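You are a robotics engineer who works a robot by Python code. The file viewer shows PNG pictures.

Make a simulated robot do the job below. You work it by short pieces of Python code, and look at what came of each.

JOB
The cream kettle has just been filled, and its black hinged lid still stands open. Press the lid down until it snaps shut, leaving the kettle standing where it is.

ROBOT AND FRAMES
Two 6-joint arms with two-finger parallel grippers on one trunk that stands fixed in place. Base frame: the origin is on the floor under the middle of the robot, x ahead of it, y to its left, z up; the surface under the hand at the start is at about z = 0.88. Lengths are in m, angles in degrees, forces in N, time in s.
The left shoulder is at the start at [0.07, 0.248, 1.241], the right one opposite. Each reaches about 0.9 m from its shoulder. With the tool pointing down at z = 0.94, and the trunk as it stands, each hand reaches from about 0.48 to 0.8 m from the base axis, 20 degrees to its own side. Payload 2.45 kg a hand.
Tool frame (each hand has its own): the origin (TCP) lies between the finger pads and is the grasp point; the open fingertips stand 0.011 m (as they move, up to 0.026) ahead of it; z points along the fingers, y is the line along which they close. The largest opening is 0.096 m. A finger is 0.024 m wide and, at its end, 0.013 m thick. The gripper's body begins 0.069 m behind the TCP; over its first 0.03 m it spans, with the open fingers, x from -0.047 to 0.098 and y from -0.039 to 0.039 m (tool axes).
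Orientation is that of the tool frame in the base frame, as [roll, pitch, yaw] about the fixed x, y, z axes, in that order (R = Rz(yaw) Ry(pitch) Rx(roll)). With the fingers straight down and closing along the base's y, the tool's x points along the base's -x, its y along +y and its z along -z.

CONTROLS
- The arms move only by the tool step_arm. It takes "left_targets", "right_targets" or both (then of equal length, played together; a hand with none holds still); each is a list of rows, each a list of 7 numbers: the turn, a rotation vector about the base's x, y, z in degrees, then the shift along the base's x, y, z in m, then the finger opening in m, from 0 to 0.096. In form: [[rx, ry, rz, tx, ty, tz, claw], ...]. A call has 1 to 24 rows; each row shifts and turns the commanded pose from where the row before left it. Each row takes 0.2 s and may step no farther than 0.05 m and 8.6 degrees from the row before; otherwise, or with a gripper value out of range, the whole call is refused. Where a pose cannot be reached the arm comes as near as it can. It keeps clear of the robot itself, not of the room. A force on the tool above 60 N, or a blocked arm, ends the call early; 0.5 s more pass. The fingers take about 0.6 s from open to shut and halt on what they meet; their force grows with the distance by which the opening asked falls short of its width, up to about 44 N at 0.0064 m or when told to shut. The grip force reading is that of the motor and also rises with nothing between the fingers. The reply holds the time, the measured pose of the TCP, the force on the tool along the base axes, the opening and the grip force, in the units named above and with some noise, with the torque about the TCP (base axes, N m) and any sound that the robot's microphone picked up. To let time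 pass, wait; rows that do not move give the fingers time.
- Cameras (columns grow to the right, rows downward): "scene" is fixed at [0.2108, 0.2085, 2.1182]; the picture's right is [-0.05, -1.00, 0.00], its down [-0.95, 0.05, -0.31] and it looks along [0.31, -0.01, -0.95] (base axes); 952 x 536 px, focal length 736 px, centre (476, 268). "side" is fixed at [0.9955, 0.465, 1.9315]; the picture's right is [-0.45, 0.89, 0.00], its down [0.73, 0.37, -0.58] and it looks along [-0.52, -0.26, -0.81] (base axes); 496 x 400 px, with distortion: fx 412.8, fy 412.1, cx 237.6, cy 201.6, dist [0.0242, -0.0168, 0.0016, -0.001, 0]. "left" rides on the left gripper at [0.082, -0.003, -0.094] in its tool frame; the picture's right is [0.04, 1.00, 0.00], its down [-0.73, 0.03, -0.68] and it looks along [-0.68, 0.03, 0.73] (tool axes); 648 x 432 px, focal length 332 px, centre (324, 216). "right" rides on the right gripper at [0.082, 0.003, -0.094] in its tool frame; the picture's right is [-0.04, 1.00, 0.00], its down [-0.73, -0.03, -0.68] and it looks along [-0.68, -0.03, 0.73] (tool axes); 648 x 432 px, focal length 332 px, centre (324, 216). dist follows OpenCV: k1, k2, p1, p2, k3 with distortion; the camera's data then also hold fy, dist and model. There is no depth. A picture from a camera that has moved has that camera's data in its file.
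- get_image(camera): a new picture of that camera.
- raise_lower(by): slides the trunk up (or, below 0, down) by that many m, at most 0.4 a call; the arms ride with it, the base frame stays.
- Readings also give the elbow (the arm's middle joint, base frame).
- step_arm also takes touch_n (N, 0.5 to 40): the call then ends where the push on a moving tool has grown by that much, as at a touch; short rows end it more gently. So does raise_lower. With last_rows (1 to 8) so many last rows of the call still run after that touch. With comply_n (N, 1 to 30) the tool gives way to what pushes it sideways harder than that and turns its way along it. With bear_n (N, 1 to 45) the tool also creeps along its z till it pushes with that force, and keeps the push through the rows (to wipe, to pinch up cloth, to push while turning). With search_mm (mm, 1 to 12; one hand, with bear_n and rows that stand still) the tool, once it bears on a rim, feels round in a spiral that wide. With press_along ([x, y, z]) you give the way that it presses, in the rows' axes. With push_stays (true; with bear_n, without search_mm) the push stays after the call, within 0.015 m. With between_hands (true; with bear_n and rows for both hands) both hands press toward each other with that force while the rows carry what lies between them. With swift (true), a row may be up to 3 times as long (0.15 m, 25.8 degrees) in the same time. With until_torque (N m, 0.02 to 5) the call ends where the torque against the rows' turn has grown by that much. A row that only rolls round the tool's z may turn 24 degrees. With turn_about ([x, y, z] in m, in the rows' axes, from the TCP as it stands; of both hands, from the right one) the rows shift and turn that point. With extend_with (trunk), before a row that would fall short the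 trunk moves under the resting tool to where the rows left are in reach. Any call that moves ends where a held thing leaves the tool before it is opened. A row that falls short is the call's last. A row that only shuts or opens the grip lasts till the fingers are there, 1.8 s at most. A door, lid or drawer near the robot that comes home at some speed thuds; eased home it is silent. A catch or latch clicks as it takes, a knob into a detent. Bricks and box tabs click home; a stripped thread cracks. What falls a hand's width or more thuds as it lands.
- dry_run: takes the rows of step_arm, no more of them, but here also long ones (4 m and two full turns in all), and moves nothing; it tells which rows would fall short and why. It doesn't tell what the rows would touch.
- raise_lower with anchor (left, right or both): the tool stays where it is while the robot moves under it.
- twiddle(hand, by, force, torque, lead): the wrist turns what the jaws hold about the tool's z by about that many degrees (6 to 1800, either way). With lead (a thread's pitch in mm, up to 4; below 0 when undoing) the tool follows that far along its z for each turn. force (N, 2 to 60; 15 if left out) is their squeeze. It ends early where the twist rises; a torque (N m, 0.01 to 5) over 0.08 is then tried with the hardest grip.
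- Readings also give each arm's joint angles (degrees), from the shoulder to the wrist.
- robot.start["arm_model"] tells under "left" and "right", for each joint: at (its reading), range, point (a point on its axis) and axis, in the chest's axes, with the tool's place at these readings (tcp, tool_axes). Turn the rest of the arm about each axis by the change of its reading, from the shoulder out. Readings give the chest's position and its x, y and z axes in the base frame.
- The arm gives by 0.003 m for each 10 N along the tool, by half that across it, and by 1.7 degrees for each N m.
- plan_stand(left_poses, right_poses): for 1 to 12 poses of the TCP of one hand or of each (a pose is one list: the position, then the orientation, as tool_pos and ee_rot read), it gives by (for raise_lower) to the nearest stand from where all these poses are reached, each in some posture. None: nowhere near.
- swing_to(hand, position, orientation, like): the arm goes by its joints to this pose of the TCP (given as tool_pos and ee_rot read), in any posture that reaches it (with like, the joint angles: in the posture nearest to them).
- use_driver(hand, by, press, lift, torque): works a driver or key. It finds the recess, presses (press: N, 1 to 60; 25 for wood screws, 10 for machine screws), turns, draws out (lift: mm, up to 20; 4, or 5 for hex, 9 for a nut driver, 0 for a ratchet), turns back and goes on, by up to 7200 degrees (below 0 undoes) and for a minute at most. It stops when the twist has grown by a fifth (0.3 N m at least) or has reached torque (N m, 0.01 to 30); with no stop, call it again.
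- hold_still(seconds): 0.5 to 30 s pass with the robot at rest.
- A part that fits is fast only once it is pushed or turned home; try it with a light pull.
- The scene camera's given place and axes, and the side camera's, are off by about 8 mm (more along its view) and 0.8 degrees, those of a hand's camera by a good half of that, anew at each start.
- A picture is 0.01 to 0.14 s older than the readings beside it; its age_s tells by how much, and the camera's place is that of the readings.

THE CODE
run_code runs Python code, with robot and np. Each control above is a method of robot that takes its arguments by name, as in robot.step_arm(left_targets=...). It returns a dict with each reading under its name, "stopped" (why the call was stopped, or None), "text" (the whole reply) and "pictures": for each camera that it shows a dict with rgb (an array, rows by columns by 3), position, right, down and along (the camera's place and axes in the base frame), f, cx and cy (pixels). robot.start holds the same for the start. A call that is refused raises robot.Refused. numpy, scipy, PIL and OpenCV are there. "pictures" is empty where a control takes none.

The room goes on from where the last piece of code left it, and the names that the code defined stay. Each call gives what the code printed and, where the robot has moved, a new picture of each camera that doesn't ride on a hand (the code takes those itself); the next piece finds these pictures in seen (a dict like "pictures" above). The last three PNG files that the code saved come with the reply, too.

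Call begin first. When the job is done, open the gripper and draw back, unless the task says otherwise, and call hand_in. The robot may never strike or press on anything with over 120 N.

Request:
begin()

```text
The code runs in /workdir/runs/start0.
time: 0.0
left_tool_pos: [0.5633, 0.2487, 1.2664]
left_ee_rot: [-180.0, -0.1, 180.0]
left_ft_force: [-0.2, -0.4, 0.5]
left_moment: [0.03, 0.0, -0.02]
left_grip_width: 0.096
left_grasp_force: 0.1
left_joint angles: [154.5, 0.0, 0.0, 87.4, 0.0, -67.0, 0.0]
left_elbow: [0.2618, 0.2488, 1.567]
right_tool_pos: [0.5626, -0.2486, 1.3232]
right_ee_rot: [-179.9, -0.1, 180.0]
right_ft_force: [-1.1, 0.3, 0.3]
right_moment: [-0.02, -0.01, 0.0]
right_grip_width: 0.0959
right_grasp_force: 0.1
right_joint angles: [156.5, 0.0, 0.0, 79.7, 0.0, -76.7, 0.0]
right_elbow: [0.2469, -0.2482, 1.5739]
trunk travel left (down, up): [-0.725, 0.115]
chest position: [0.0047, -0.0003, 1.2412]
chest axes: [[1.0, 0.0, -0.0037], [0.0, 1.0, 0.0], [0.0037, 0.0, 1.0]]
at 0 s; pictures: scene, side
```

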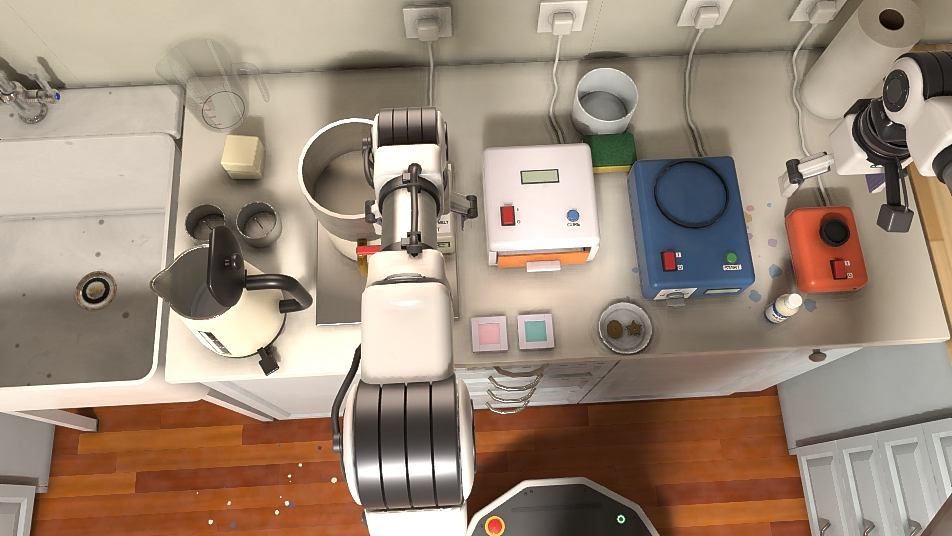

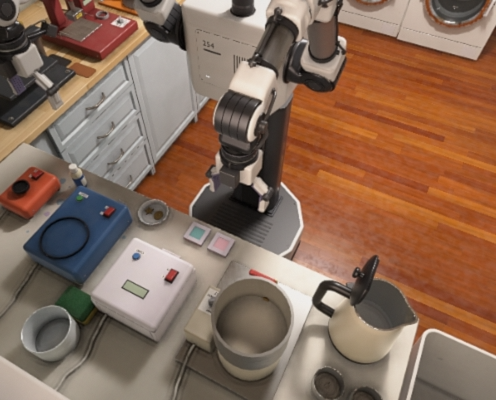

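```python
from PIL import Image
import numpy as np
print(robot.start.keys())
P=robot.start['pictures']
for k,v in P.items():
    print(k,{a:b for a,b in v.items() if a!='rgb'})
Image.fromarray(P['scene']['rgb']).crop((130,190,350,400)).resize((1100,1050),Image.LANCZOS).save('a.png')
Image.fromarray(P['side']['rgb']).crop((290,230,450,400)).resize((960,1020),Image.LANCZOS).save('b.png')
r=robot.get_image(camera='left')
print(r['text'])
L=r['pictures']['left']
print({a:b for a,b in L.items() if a!='rgb'})
Image.fromarray(L['rgb']).save('c.png')
print(robot.start['arm_model'])
```

```text
dict_keys(['stopped', 'text', 'time', 'left_tool_pos', 'left_ee_rot', 'left_ft_force', 'left_moment', 'left_grip_width', 'left_grasp_force', 'left_joint angles', 'left_elbow', 'right_tool_pos', 'right_ee_rot', 'right_ft_force', 'right_moment', 'right_grip_width', 'right_grasp_force', 'right_joint angles', 'right_elbow', 'trunk travel left (down, up)', 'chest position', 'chest axes', 'pictures', 'arm_model'])
scene {'position': array([0.2108, 0.2085, 2.1182]), 'right': array([-0.0477, -0.9989,  0.    ]), 'down': array([-0.9482,  0.0452, -0.3145]), 'along': array([ 0.3142, -0.015 , -0.9492]), 'f': 736.3, 'cx': 476.0, 'cy': 268.0, 'age_s': 0.093}
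right {'position': array([ 0.4834, -0.2449,  1.4174]), 'right': array([4.060e-02, 9.992e-01, 5.000e-04]), 'down': array([ 0.7331, -0.03  ,  0.6794]), 'along': array([ 0.6789, -0.0272, -0.7337]), 'f': 331.6, 'cx': 324.0, 'cy': 216.0, 'age_s': 0.036}
left {'position': array([0.4814, 0.2457, 1.3594]), 'right': array([-4.050e-02,  9.992e-01,  9.000e-04]), 'down': array([0.7335, 0.029 , 0.679 ]), 'along': array([ 0.6785,  0.0281, -0.734 ]), 'f': 331.6, 'cx': 324.0, 'cy': 216.0, 'age_s': 0.039}
side {'position': array([0.9955, 0.465 , 1.9315]), 'right': array([-0.4515,  0.8923,  0.    ]), 'down': array([ 0.7263,  0.3675, -0.5809]), 'along': array([-0.5183, -0.2623, -0.814 ]), 'f': 412.8, 'cx': 237.6, 'cy': 201.6, 'fy': 412.1, 'dist': array([ 0.0242, -0.0168,  0.0016, -0.001 ,  0.    ]), 'model': 'radial', 'age_s': 0.035}
taken
{'position': array([0.4814, 0.2457, 1.3594]), 'right': array([-4.050e-02,  9.992e-01,  9.000e-04]), 'down': array([0.7335, 0.029 , 0.679 ]), 'along': array([ 0.6785,  0.0281, -0.734 ]), 'f': 331.6, 'cx': 324.0, 'cy': 216.0, 'age_s': 0.039}
{'left': {'at': [154.52, 0.0, 0.0, 87.38, 0.0, -67.0, 0.0], 'range': [[-66.0, 170.0], [-23.0, 147.0], [0.0, 0.0], [2.0, 144.0], [-164.0, 164.0], [-115.0, 115.0], [-172.0, 172.0]], 'point': [[0.0654, 0.1759, 0.0005], [0.0654, 0.2482, 0.0005], [0.1135, 0.2482, 0.1025], [0.2538, 0.2482, 0.3271], [0.3577, 0.2482, 0.3174], [0.553, 0.2482, 0.2359], [0.5533, 0.2482, 0.1809]], 'axis': [[0.0, -1.0, 0.0], [-0.9044, 0.0, 0.4268], [0.0, 0.0, 0.0], [0.0, 1.0, -0.0001], [-0.9229, 0.0, 0.385], [0.0, -1.0, 0.0], [-0.0063, 0.0, 1.0]], 'slides': [False, False, False, False, False, False, False], 'tcp': [0.5543, 0.2482, 0.0293], 'tool_axes': [[-1.0, 0.0, -0.0063], [0.0, 1.0, 0.0], [0.0063, 0.0, -1.0]]}, 'right': {'at': [156.51, 0.01, 0.0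, 79.69, 0.0, -76.66, 0.0], 'range': [[-66.0, 170.0], [-23.0, 147.0], [0.0, 0.0], [2.0, 144.0], [-164.0, 164.0], [-115.0, 115.0], [-172.0, 172.0]], 'point': [[0.0654, -0.1759, 0.0005], [0.0654, -0.2482, 0.0005], [0.11, -0.2483, 0.1041], [0.2424, -0.2483, 0.3335], [0.3464, -0.2483, 0.3413], [0.5526, -0.2483, 0.2938], [0.5529, -0.2483, 0.2388]], 'axis': [[0.0, -1.0, 0.0], [0.9186, 0.0, -0.3951], [0.0, 0.0, 0.0], [0.0, 1.0, 0.0001], [0.9745, 0.0, -0.2244], [0.0, -1.0, -0.0001], [0.0065, 0.0001, -1.0]], 'slides': [False, False, False, False, False, False, False], 'tcp': [0.5539, -0.2483, 0.0872], 'tool_axes': [[-1.0, 0.0, -0.0065], [0.0, 1.0, 0.0001], [0.0065, 0.0001, -1.0]]}}
at 0 s; pictures: a.png, b.png, c.png
```

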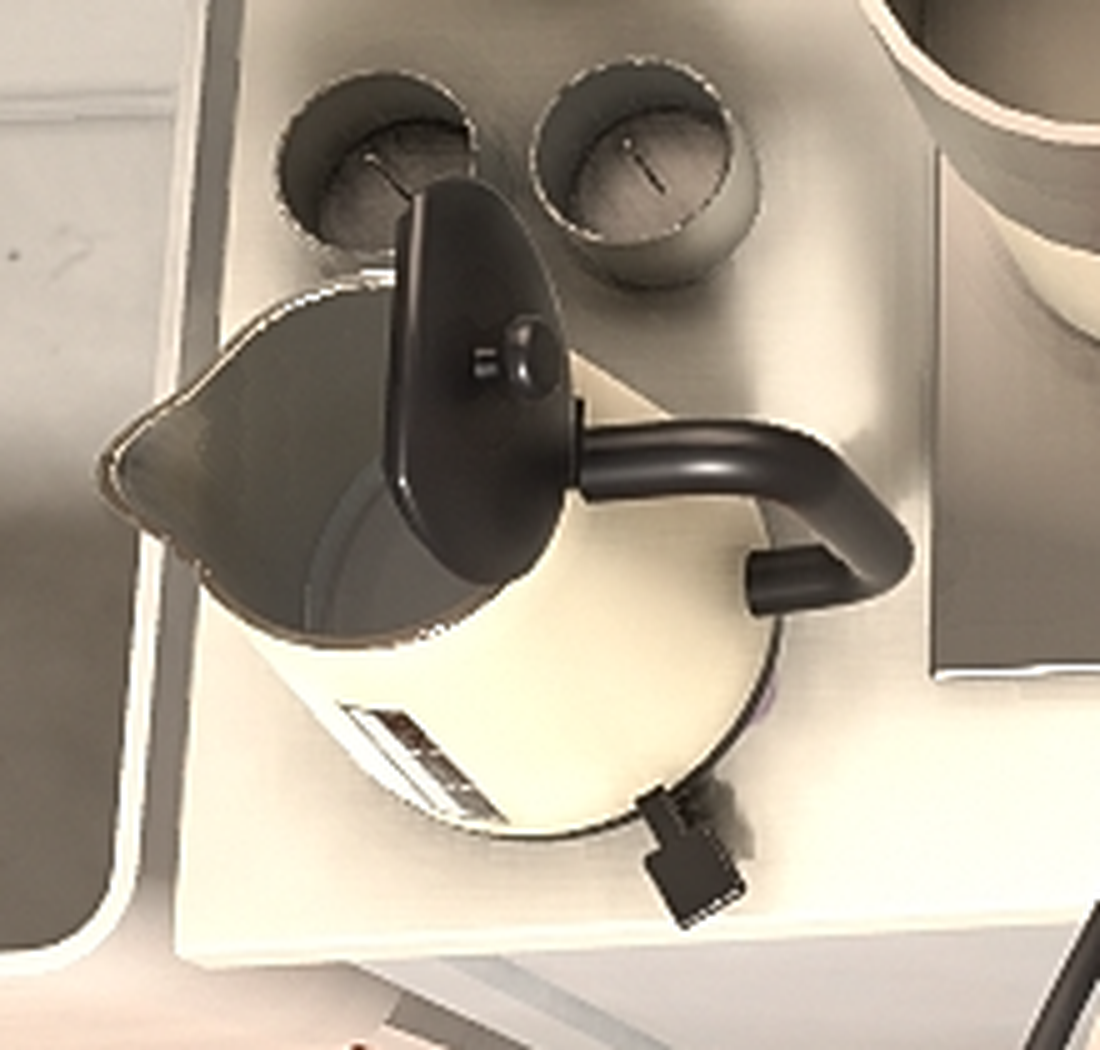

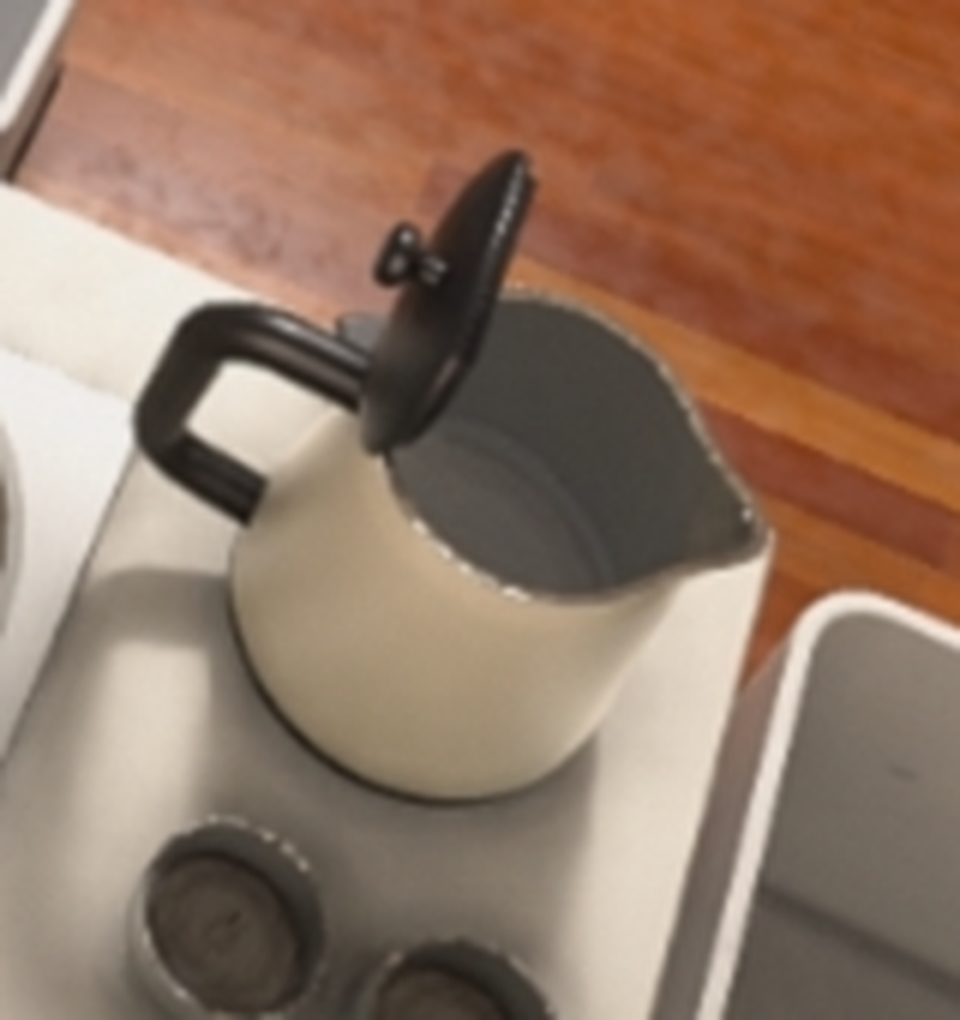

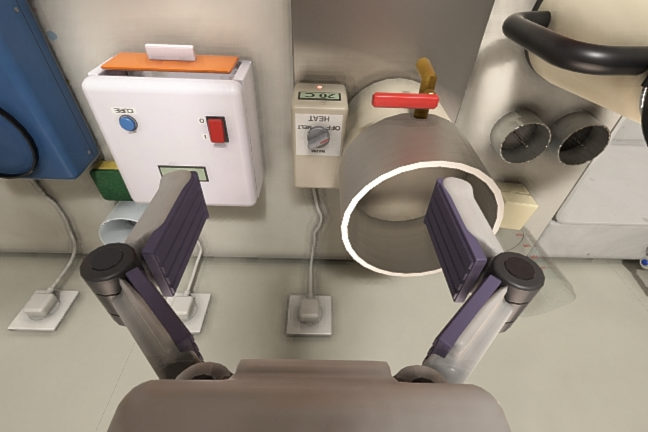

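```python
import cv2
def ray(c,u,v):
    if 'dist' in c:
        K=np.array([[c['f'],0,c['cx']],[0,c['fy'],c['cy']],[0,0,1]])
        x,y=cv2.undistortPoints(np.array([[[u,v]]],float),K,np.array(c['dist']))[0,0]
    else:
        x,y=(u-c['cx'])/c['f'],(v-c['cy'])/c['f']
    d=np.array(c['along'])+x*np.array(c['right'])+y*np.array(c['down'])
    return np.array(c['position']),d/np.linalg.norm(d)
def tri(*obs):
    A=np.zeros((3,3));b=np.zeros(3);R=[]
    for c,u,v in obs:
        o,d=ray(c,u,v);M=np.eye(3)-np.outer(d,d);A+=M;b+=M@o;R.append((o,M))
    p=np.linalg.solve(A,b)
    return p.round(4),[round(float(np.linalg.norm(M@(p-o))),4) for o,M in R]
def onz(c,u,v,z):
    o,d=ray(c,u,v);return (o+d*(z-o[2])/d[2]).round(4)
def proj(c,p):
    q=np.array(p)-c['position'];x,y,z=q@c['right'],q@c['down'],q@c['along']
    x/=z;y/=z
    if 'dist' in c:
        k1,k2,p1,p2,k3=c['dist'];r2=x*x+y*y;s=1+k1*r2+k2*r2*r2
        x,y=x*s+2*p1*x*y+p2*(r2+2*x*x),y*s+p1*(r2+2*y*y)+2*p2*x*y
    return np.array([c['cx']+c['f']*x,c['cy']+c.get('fy',c['f'])*y])
S0,D0=P['scene'],P['side']
sc=lambda x,y:(S0,130+x/5,190+y/5)
sd=lambda x,y:(D0,290+x/6,230+y/6)
print('spout',tri(sc(100,470),sd(768,545)))
print('knob',tri(sc(535,355),sd(398,255)))
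print('hinge',tri(sc(580,450),sd(365,385)))
print('handle corner',tri(sc(780,450),sd(220,325)))
print('handle low',tri(sc(880,570),sd(160,440)))
print('handle foot',tri(sc(755,583),sd(255,503)))
print('cup',tri(sc(635,150),sd(232,905)))
```

```text
spout (array([0.5537, 0.6702, 1.078 ]), [0.0039, 0.0039])
knob (array([0.5536, 0.5165, 1.1627]), [0.0038, 0.0038])
hinge (array([0.5562, 0.5292, 1.0709]), [0.006, 0.006])
handle corner (array([0.5553, 0.4726, 1.0647]), [0.0048, 0.0048])
handle low (array([0.5526, 0.4689, 0.9408]), [0.0056, 0.0056])
handle foot (array([0.5541, 0.5138, 0.9265]), [0.0056, 0.0056])
cup (array([0.7093, 0.5577, 0.9351]), [0.0065, 0.0065])
at 0 s; pictures: none, as the robot has not moved
```

```python
from scipy.spatial.transform import Rotation as Rot
cur=robot.start
def rows_to(r,pos,rot=None,claw=0.096,step=0.03,astep=6,n=None):
    p0=np.array(r['left_tool_pos']);R0=Rot.from_euler('xyz',r['left_ee_rot'],degrees=True)
    d=np.array(pos)-p0
    rv=np.zeros(3) if rot is None else (rot*R0.inv()).as_rotvec(degrees=True)
    if n is None: n=int(max(1,np.ceil(np.linalg.norm(d)/step),np.ceil(np.linalg.norm(rv)/astep)))
    return [[*map(float,rv/n),*map(float,d/n),claw] for _ in range(n)]
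print(robot.dry_run(left_targets=[[0,0,0,0,0,0.08,0.096],[0,0,0,-0.11,0.30,0,0.096]])['text'])
print(robot.dry_run(left_targets=[[0,0,0,0,0,0.08,0.096],[0,0,0,0,0.25,0,0.096],[0,0,0,0,0,-0.16,0.096],[0,0,0,0,0.08,-0.03,0.096],[0,0,0,0,0.06,-0.07,0.096]])['text'])
```

```text
left hand would fall short: row 2 (row 2: joint 1 at its end (1 is at the shoulder); short by 0.012 m and 0.0 degrees; the last pose is in reach with the trunk moved by -0.05 m; with extend_with the robot looks for a place from which the rows are in reach)
every row is in reach
at 0 s; pictures: scene, side
```

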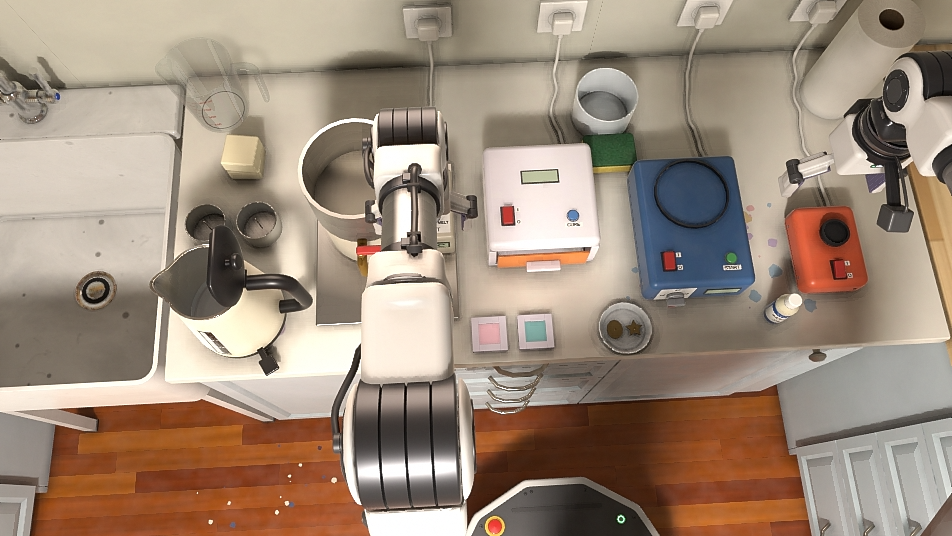

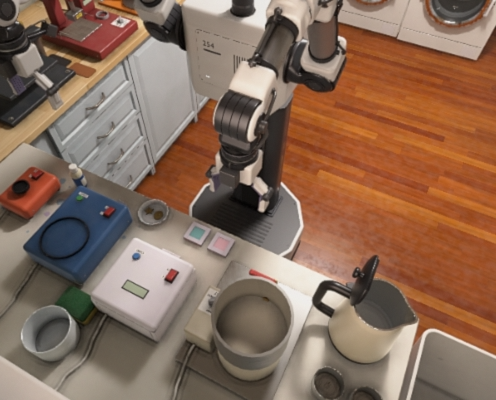

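```python
def show(r,keys=('time','left_tool_pos','left_ee_rot','left_ft_force','left_moment','left_grip_width')):
    print(r['text'])
cur=robot.step_arm(left_targets=rows_to(cur,[0.555,0.26,1.31]))
cur=robot.step_arm(left_targets=rows_to(cur,[0.46,0.53,1.31]))
show(cur)
L1=robot.get_image(camera='left')['pictures']['left']
Image.fromarray(L1['rgb']).resize((1296,864),Image.LANCZOS).save('c.png')
```

```text
time: 4.1
left_tool_pos: [0.4652, 0.5195, 1.3082]
left_ee_rot: [-179.9, -0.3, -180.0]
left_ft_force: [0.1, -0.1, -0.1]
left_moment: [-0.02, -0.04, 0.01]
left_grip_width: 0.096
left_grasp_force: 0.0
left_joint angles: [170.2, 38.6, 0.0, 84.9, -38.1, -84.3, -3.2]
left_elbow: [0.1515, 0.4842, 1.5255]
left hand out of reach, approached as far as the arm can: row 10 (row 10: joint 1 at its end (1 is at the shoulder); short by 0.01 m and 0.0 degrees)
right_tool_pos: [0.5631, -0.2485, 1.3231]
right_ee_rot: [-179.9, -0.1, 180.0]
right_ft_force: [0.5, 0.5, 0.0]
right_moment: [-0.01, 0.0, -0.01]
right_grip_width: 0.0959
right_grasp_force: 0.0
right_joint angles: [156.3, 0.1, 0.0, 79.5, -0.1, -76.8, 0.0]
right_elbow: [0.2482, -0.2504, 1.571]
left joints allow a turn about the tool's z of: [160.0, -170.0]
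trunk travel left (down, up): [-0.725, 0.115]
chest position: [0.0044, 0.0013, 1.2408]
chest axes: [[1.0, 0.0, -0.0035], [0.0, 1.0, -0.0006], [0.0035, 0.0006, 1.0]]
at 4 s; pictures: scene, side, c.png
```

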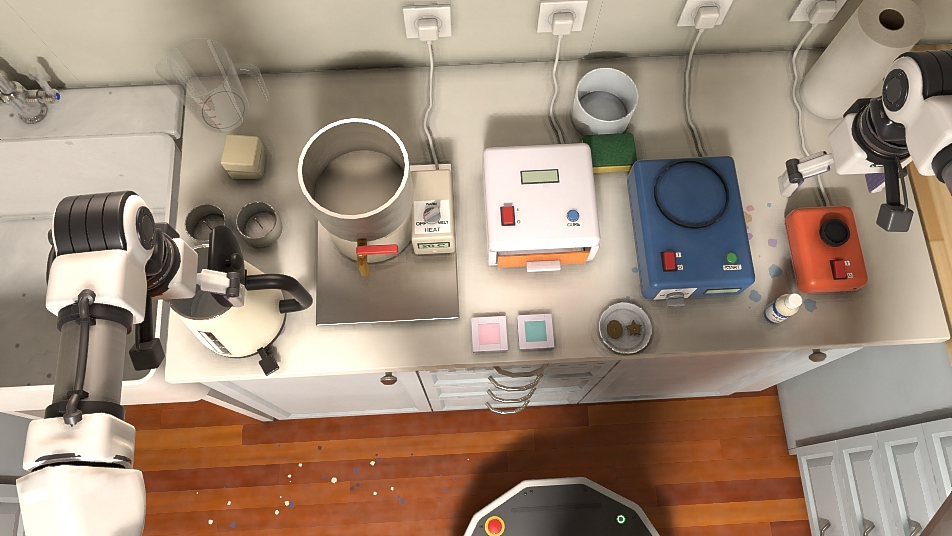

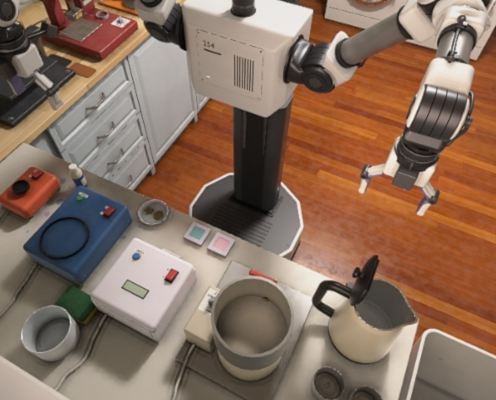

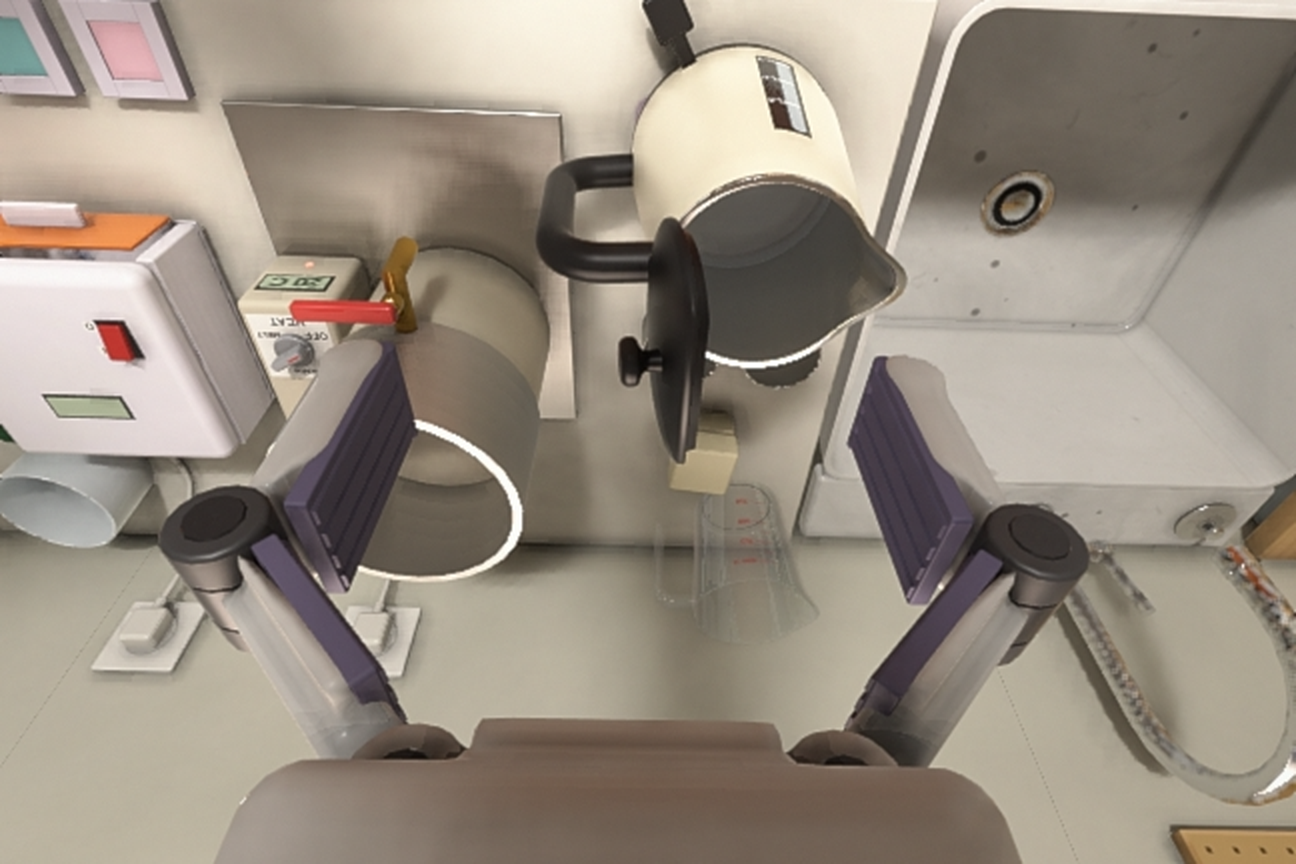

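```python
cur=robot.step_arm(left_targets=rows_to(cur,[0.51,0.60,1.30]))
print(cur['left_tool_pos'],cur['left_ee_rot'],cur['stopped'])
L2=robot.get_image(camera='left')['pictures']['left']
Image.fromarray(L2['rgb']).resize((1296,864),Image.LANCZOS).save('a.png')
cur=robot.step_arm(left_targets=rows_to(cur,[0.50,0.43,1.29]))
print(cur['left_tool_pos'],cur['left_ee_rot'],cur['stopped'])
L3=robot.get_image(camera='left')['pictures']['left']
Image.fromarray(L3['rgb']).resize((1296,864),Image.LANCZOS).save('b.png')
```

```text
[0.5095, 0.6015, 1.3006] [-179.8, -0.4, 179.9] None
[0.4997, 0.4317, 1.2909] [179.8, -0.4, -180.0] None
at 7 s; pictures: scene, side, a.png, b.png
```

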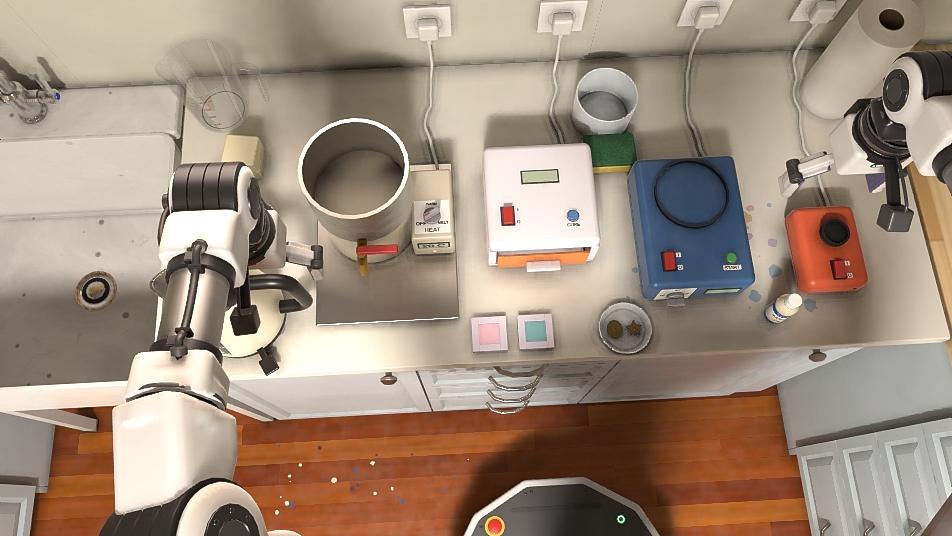

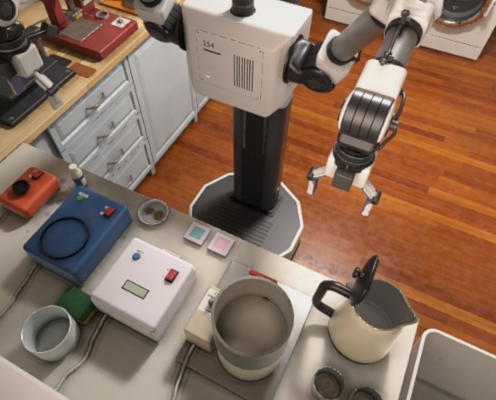

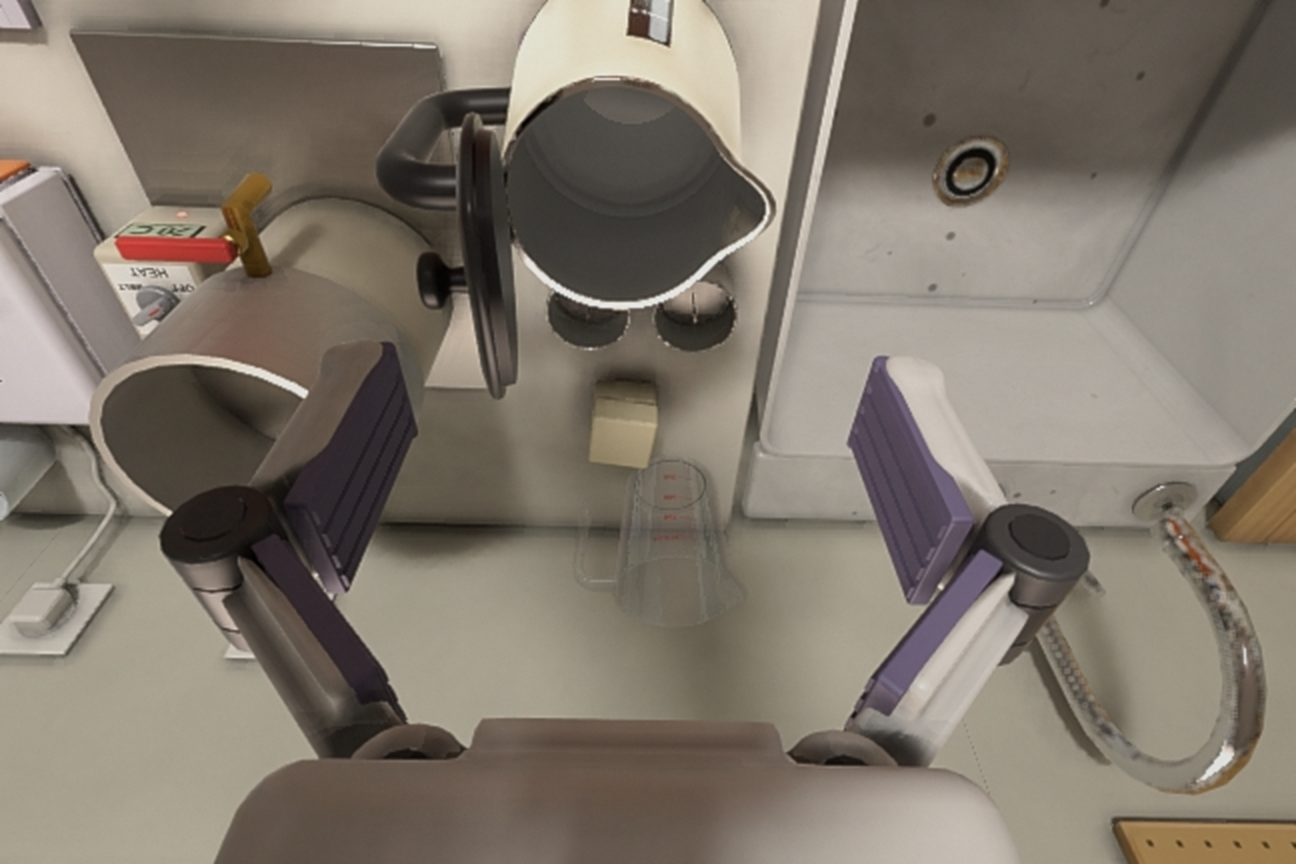

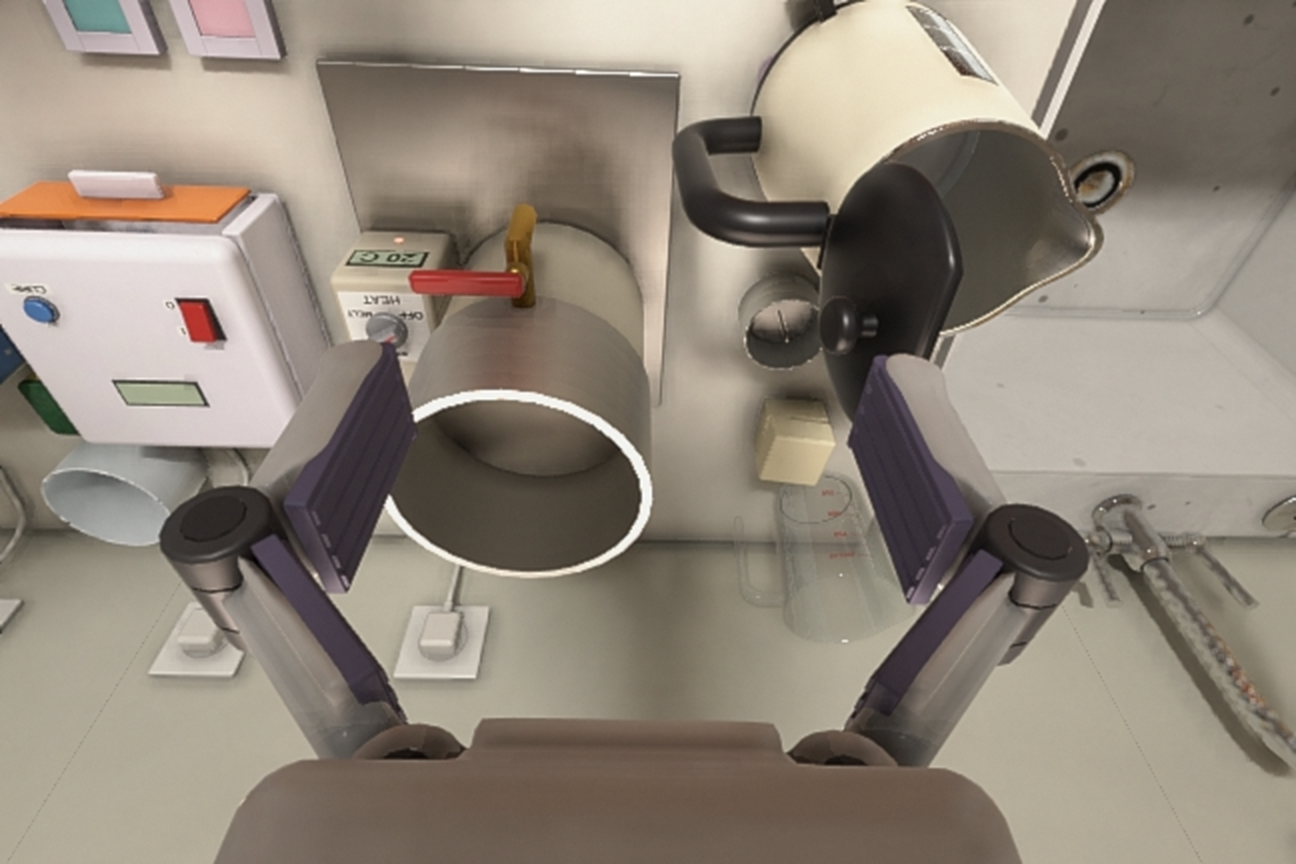

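```python
h=lambda c,x,y:(c,x/2,y/2)
print('knob',tri(h(L1,630,362),h(L2,432,281),h(L3,840,325)))
print('spout',tri(h(L1,905,277),h(L2,774,208),h(L3,1100,237)))
print('handle foot',tri(h(L1,633,171),h(L2,510,105),h(L3,757,134)))
print('tap lever end',tri(h(L1,293,310),h(L2,117,247),h(L3,412,282)))
print('plate corner',tri(h(L1,562,114),h(L2,438,44),h(L3,679,73)))
for z in (1.06,1.07,1.08):
    print(z,[onz(*h(L2,*q),z) for q in [(610,78),(503,180),(625,306),(774,208)]])
    print(z,[onz(*h(L1,*q),z) for q in [(770,175),(750,365),(905,277)]])
# outline of lid
def crop(c,box,s):
    return Image.fromarray(c['rgb']).crop(box).resize(((box[2]-box[0])*s,(box[3]-box[1])*s),Image.LANCZOS).point(lambda v:255*(v/255)**0.6)
crop(L1,(260,70,470,250),5).save('a.png');crop(L2,(180,30,400,210),5).save('b.png');crop(L3,(330,50,560,230),5).save('c.png')
```

```text
knob (array([0.5668, 0.5162, 1.1543]), [0.0002, 0.001, 0.0012])
spout (array([0.5646, 0.6679, 1.0703]), [0.0006, 0.003, 0.0024])
handle foot (array([0.5679, 0.512 , 0.9215]), [0.0013, 0.0009, 0.0013])
tap lever end (array([0.6155, 0.3043, 1.0467]), [0.0008, 0.0009, 0.0007])
plate corner (array([0.5428, 0.4589, 0.882 ]), [0.001, 0.0005, 0.0014])
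1.06 [array([0.5138, 0.5843, 1.06  ]), array([0.5634, 0.5299, 1.06  ]), array([0.6348, 0.5932, 1.06  ]), array([0.5723, 0.6701, 1.06  ])]
1.06 [array([0.5144, 0.5852, 1.06  ]), array([0.6357, 0.5925, 1.06  ]), array([0.5695, 0.6724, 1.06  ])]
1.07 [array([0.5113, 0.5847, 1.07  ]), array([0.5593, 0.532 , 1.07  ]), array([0.6286, 0.5934, 1.07  ]), array([0.568, 0.668, 1.07 ])]
1.07 [array([0.5106, 0.5832, 1.07  ]), array([0.6284, 0.5903, 1.07  ]), array([0.5641, 0.6679, 1.07  ])]
1.08 [array([0.5087, 0.5852, 1.08  ]), array([0.5553, 0.5341, 1.08  ]), array([0.6224, 0.5936, 1.08  ]), array([0.5637, 0.6659, 1.08  ])]
1.08 [array([0.5068, 0.5812, 1.08  ]), array([0.621 , 0.5881, 1.08  ]), array([0.5586, 0.6633, 1.08  ])]
at 7 s; pictures: a.png, b.png, c.png
```

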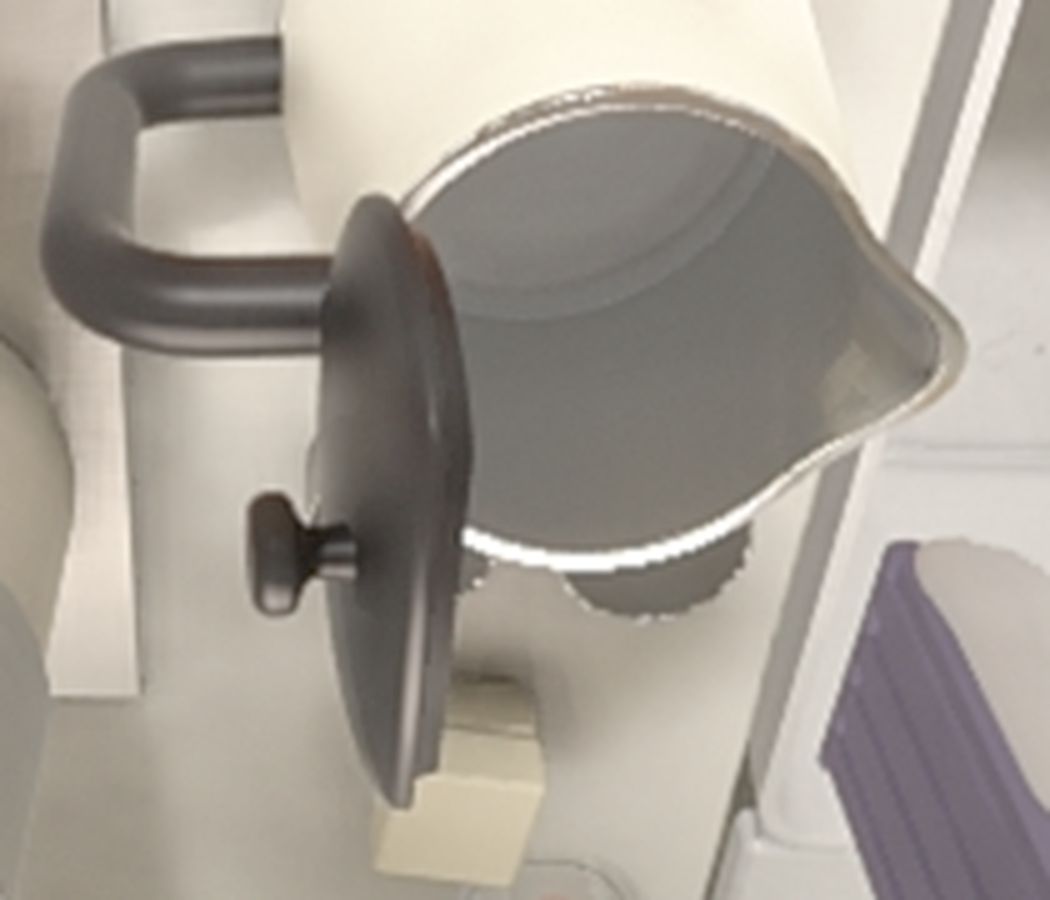

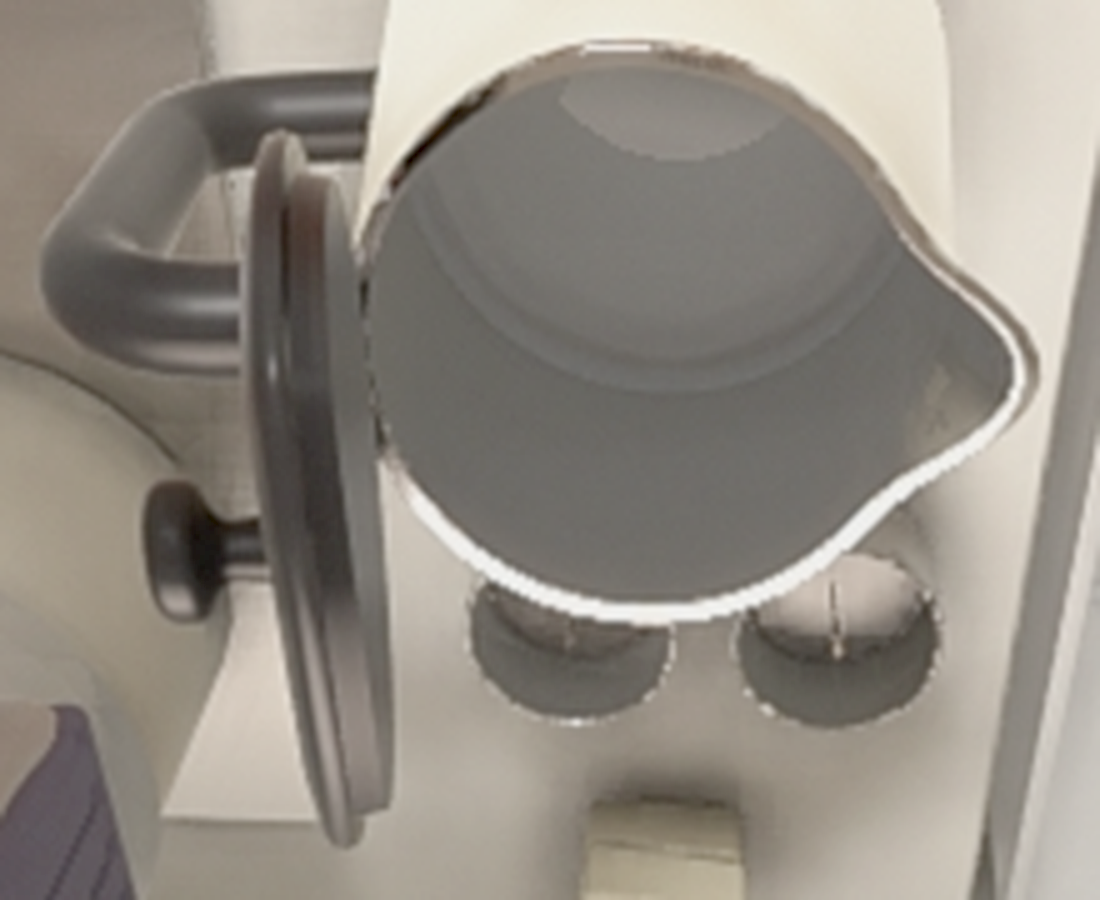

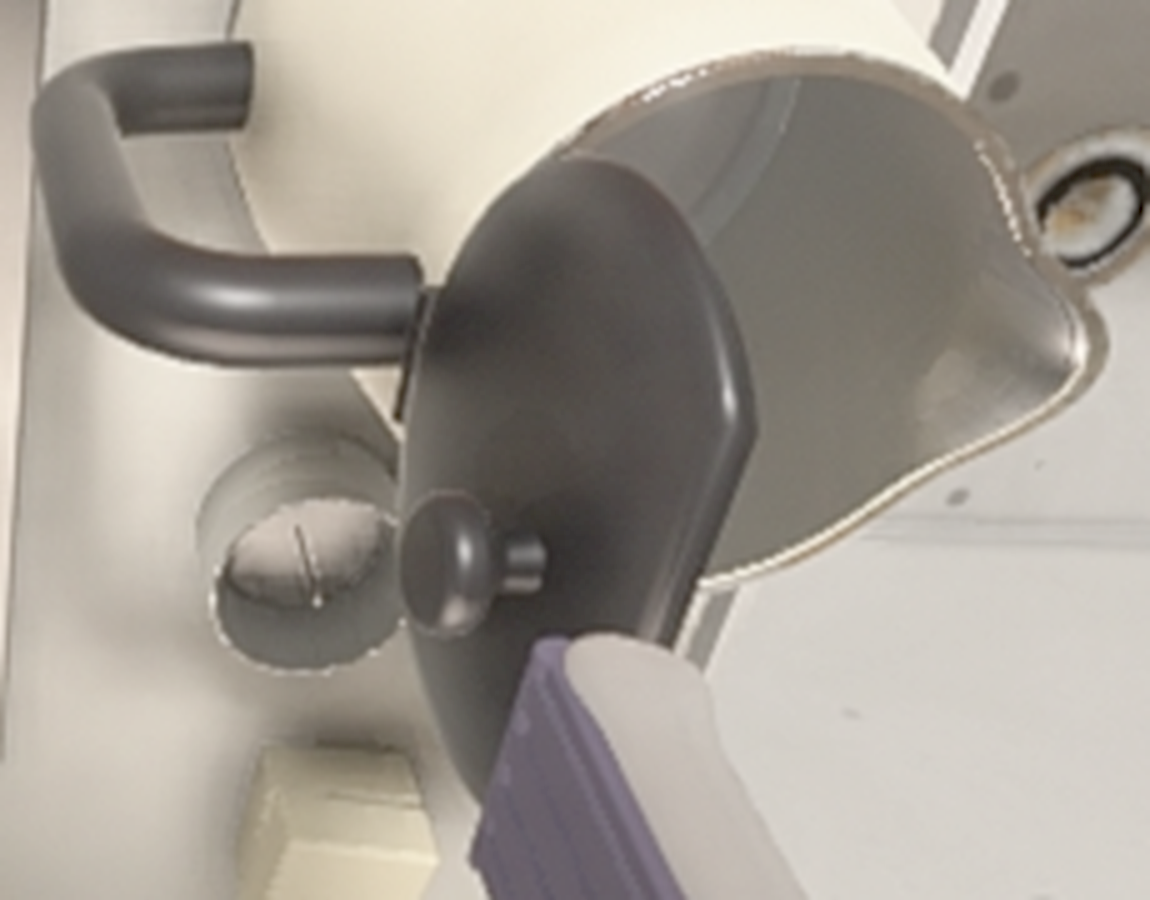

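```python
c1=lambda x,y:(L1,260+x/5,70+y/5)
c2=lambda x,y:(L2,180+x/5,30+y/5)
c3=lambda x,y:(L3,330+x/5,50+y/5)
print('corner',tri(c1(435,430),c2(272,385),c3(742,420)))
print('knobtop',tri(c1(250,553),c2(148,550),c3(425,568)))
print('stem base',tri(c1(355,556),c3(540,563)))
from scipy.optimize import least_squares
obs=[c1(378,197),c1(402,805),c1(432,330),c2(282,132),c2(345,845),c2(268,300),c3(580,157),c3(660,205),c3(715,310),c3(480,230),c3(425,330),c3(410,620),c3(450,750)]
def circ(p,t):
    C=p[:3];th=p[3];R=p[4]
    e1=np.array([1,0,0]);e2=np.array([0,np.cos(th),np.sin(th)])
    return C+R*(np.cos(t)[:,None]*e1+np.sin(t)[:,None]*e2)
t=np.linspace(0,2*np.pi,1440)
def res(p):
    X=circ(p,t);out=[]
    for c,u,v in obs:
        o,d=ray(c,u,v);q=X-o;out.append(np.min(np.linalg.norm(q-np.outer(q@d,d),axis=1)))
    return out
f=least_squares(res,[0.567,0.545,1.135,1.25,0.06],diff_step=1e-3)
print(f.x,np.degrees(f.x[3]),np.round(f.fun,4))
print(circ(f.x,np.array([-np.pi/2,np.pi/2])))
```

```text
corner (array([0.5258, 0.5416, 1.1782]), [0.0015, 0.0017, 0.0007])
knobtop (array([0.5661, 0.5116, 1.1558]), [0.0003, 0.0007, 0.0004])
stem base (array([0.5651, 0.5308, 1.1553]), [0.0007, 0.0007])
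[0.56645626 0.53552691 1.13863038 1.40547405 0.05757456] 80.52773149547609 [0.0005 0.0003 0.0006 0.0004 0.0008 0.0003 0.0007 0.0002 0.0005 0.0007
 0.0006 0.0002 0.0004]
[[0.56645626 0.52605185 1.08184083]
 [0.56645626 0.54500196 1.19541993]]
at 7 s; pictures: none, as the robot has not moved
```

```python
Rdown=Rot.from_euler('xyz',[180,0,180],degrees=True)
cur=robot.step_arm(left_targets=rows_to(cur,[0.566,0.46,1.27],Rdown,claw=0.0,n=5))
cur=robot.step_arm(left_targets=[[0,0,0,0,0,0,0.0]]*3)
print(cur['left_tool_pos'],cur['left_ee_rot'],cur['left_grip_width'],cur['stopped'])
cur=robot.step_arm(left_targets=rows_to(cur,[0.566,0.472,1.178],Rdown,claw=0.0,step=0.015),touch_n=4)
show(cur)
L4=robot.get_image(camera='left')['pictures']['left']
Image.fromarray(L4['rgb']).resize((1296,864),Image.LANCZOS).save('a.png')
D=robot.get_image(camera='side')['pictures']['side']
crop(D,(290,190,450,380),5).save('b.png')
```

```text
[0.5691, 0.458, 1.2688] [-179.7, 0.0, 180.0] 0.0 None
time: 14.6
left_tool_pos: [0.5637, 0.4733, 1.1766]
left_ee_rot: [179.8, 0.0, 179.9]
left_ft_force: [-0.3, -0.2, 0.4]
left_moment: [-0.01, 0.0, 0.01]
left_grip_width: 0.0
left_grasp_force: 32.8
left_joint angles: [148.0, 30.2, 0.0, 83.3, -28.6, -63.7, -3.8]
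left_elbow: [0.2668, 0.4368, 1.4965]
right_tool_pos: [0.5637, -0.2473, 1.3244]
right_ee_rot: [-179.8, -0.1, 180.0]
right_ft_force: [0.1, -0.5, 0.2]
right_moment: [0.0, -0.01, 0.02]
right_grip_width: 0.0959
right_grasp_force: 0.0
right_joint angles: [156.5, 0.0, 0.0, 79.6, 0.0, -76.7, 0.0]
right_elbow: [0.2508, -0.2485, 1.5745]
left joints allow a turn about the tool's z of: [160.0, -170.0]
trunk travel left (down, up): [-0.725, 0.115]
chest position: [0.0058, 0.0002, 1.2395]
chest axes: [[1.0, 0.0, -0.0038], [0.0, 1.0, -0.0012], [0.0038, 0.0012, 1.0]]
at 15 s; pictures: scene, side, a.png, b.png
```

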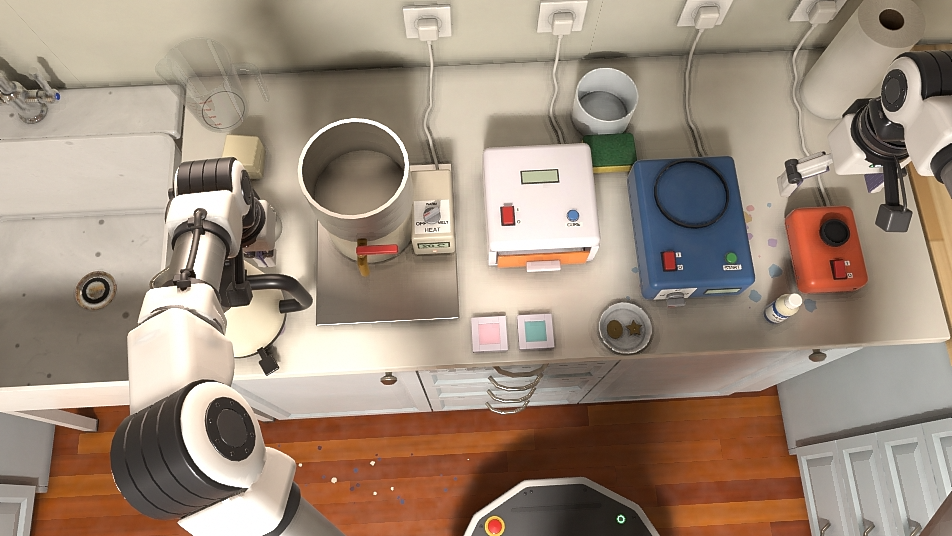

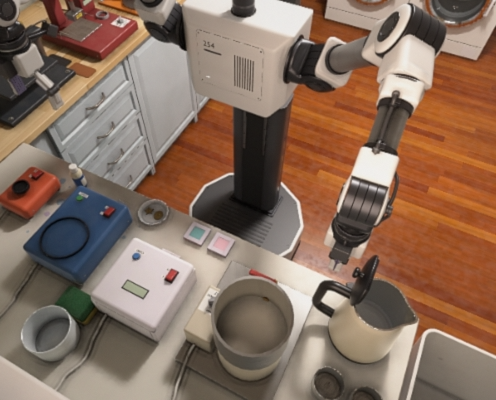

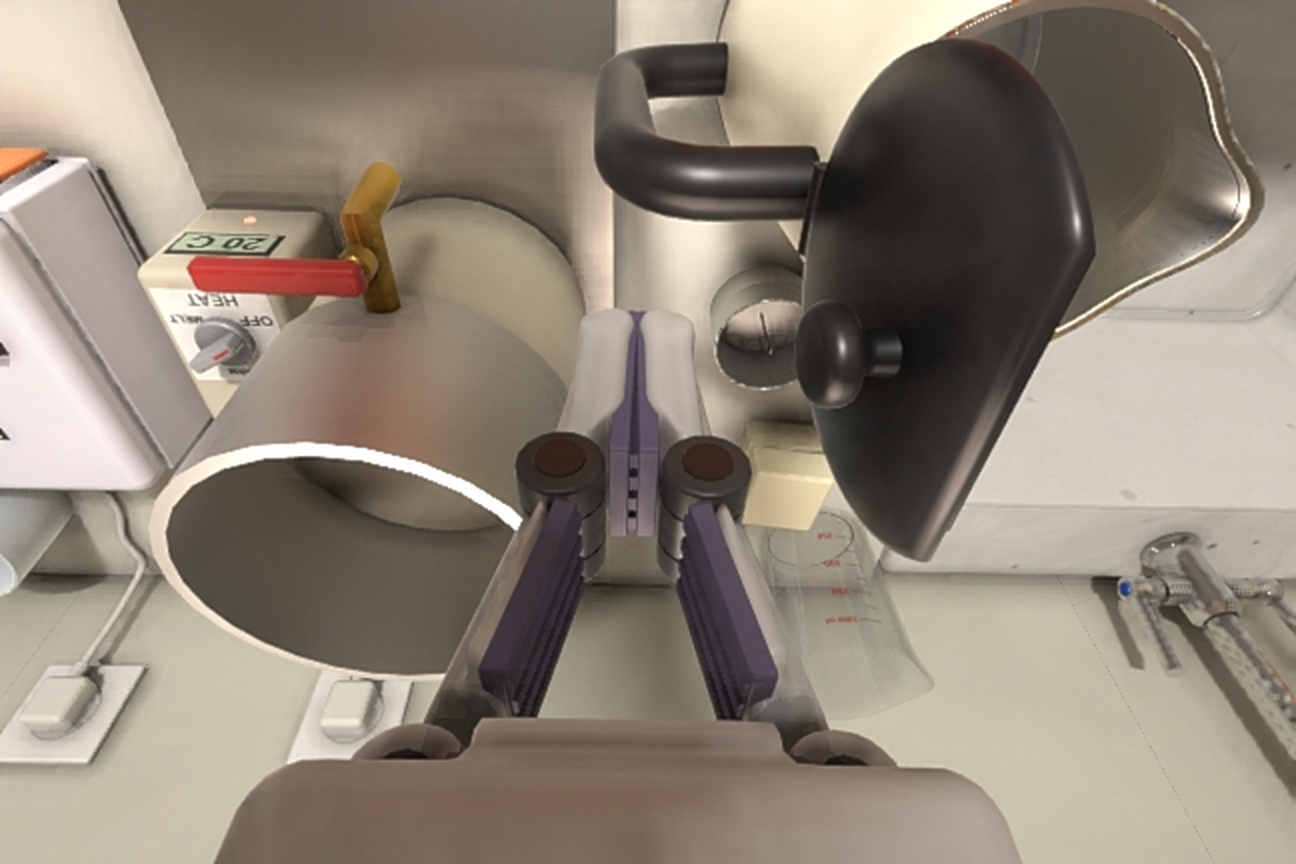

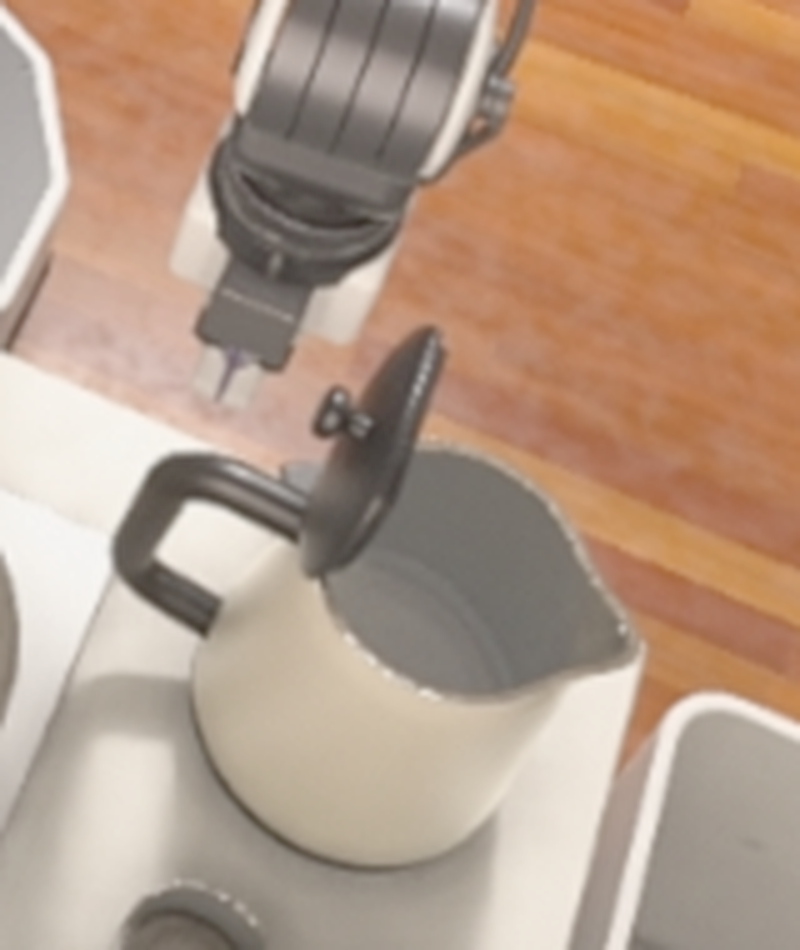

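```python
o,d=ray(L4,637/2,311/2)
tcp=np.array(cur['left_tool_pos'])
s=(tcp[0]-0.011-o[0])/d[0];print('tip near edge rel TCP',o+s*d-tcp)
print('knobtop',tri(c1(250,553),c2(148,550),c3(425,568),h(L4,812,355)))
print('corner',tri(c1(435,430),c2(272,385),c3(742,420),h(L4,1085,250)))
print('hinge near end',tri(c3(428,290),h(L4,822,165)),'far',tri(c3(400,418),h(L4,803,255)))
print('spout',tri(h(L1,905,277),h(L2,774,208),h(L3,1100,237),h(L4,1263,197)))
```

```text
tip near edge rel TCP [-0.011      -0.00243025 -0.01762036]
knobtop (array([0.5672, 0.5111, 1.1534]), [0.0006, 0.001, 0.0013, 0.0019])
corner (array([0.5273, 0.5414, 1.1759]), [0.0015, 0.0014, 0.002, 0.0016])
hinge near end (array([0.55  , 0.5225, 1.0849]), [0.001, 0.001]) far (array([0.5521, 0.5087, 1.1326]), [0.001, 0.001])
spout (array([0.5641, 0.6681, 1.069 ]), [0.0005, 0.004, 0.0016, 0.0031])
at 15 s; pictures: none, as the robot has not moved
```

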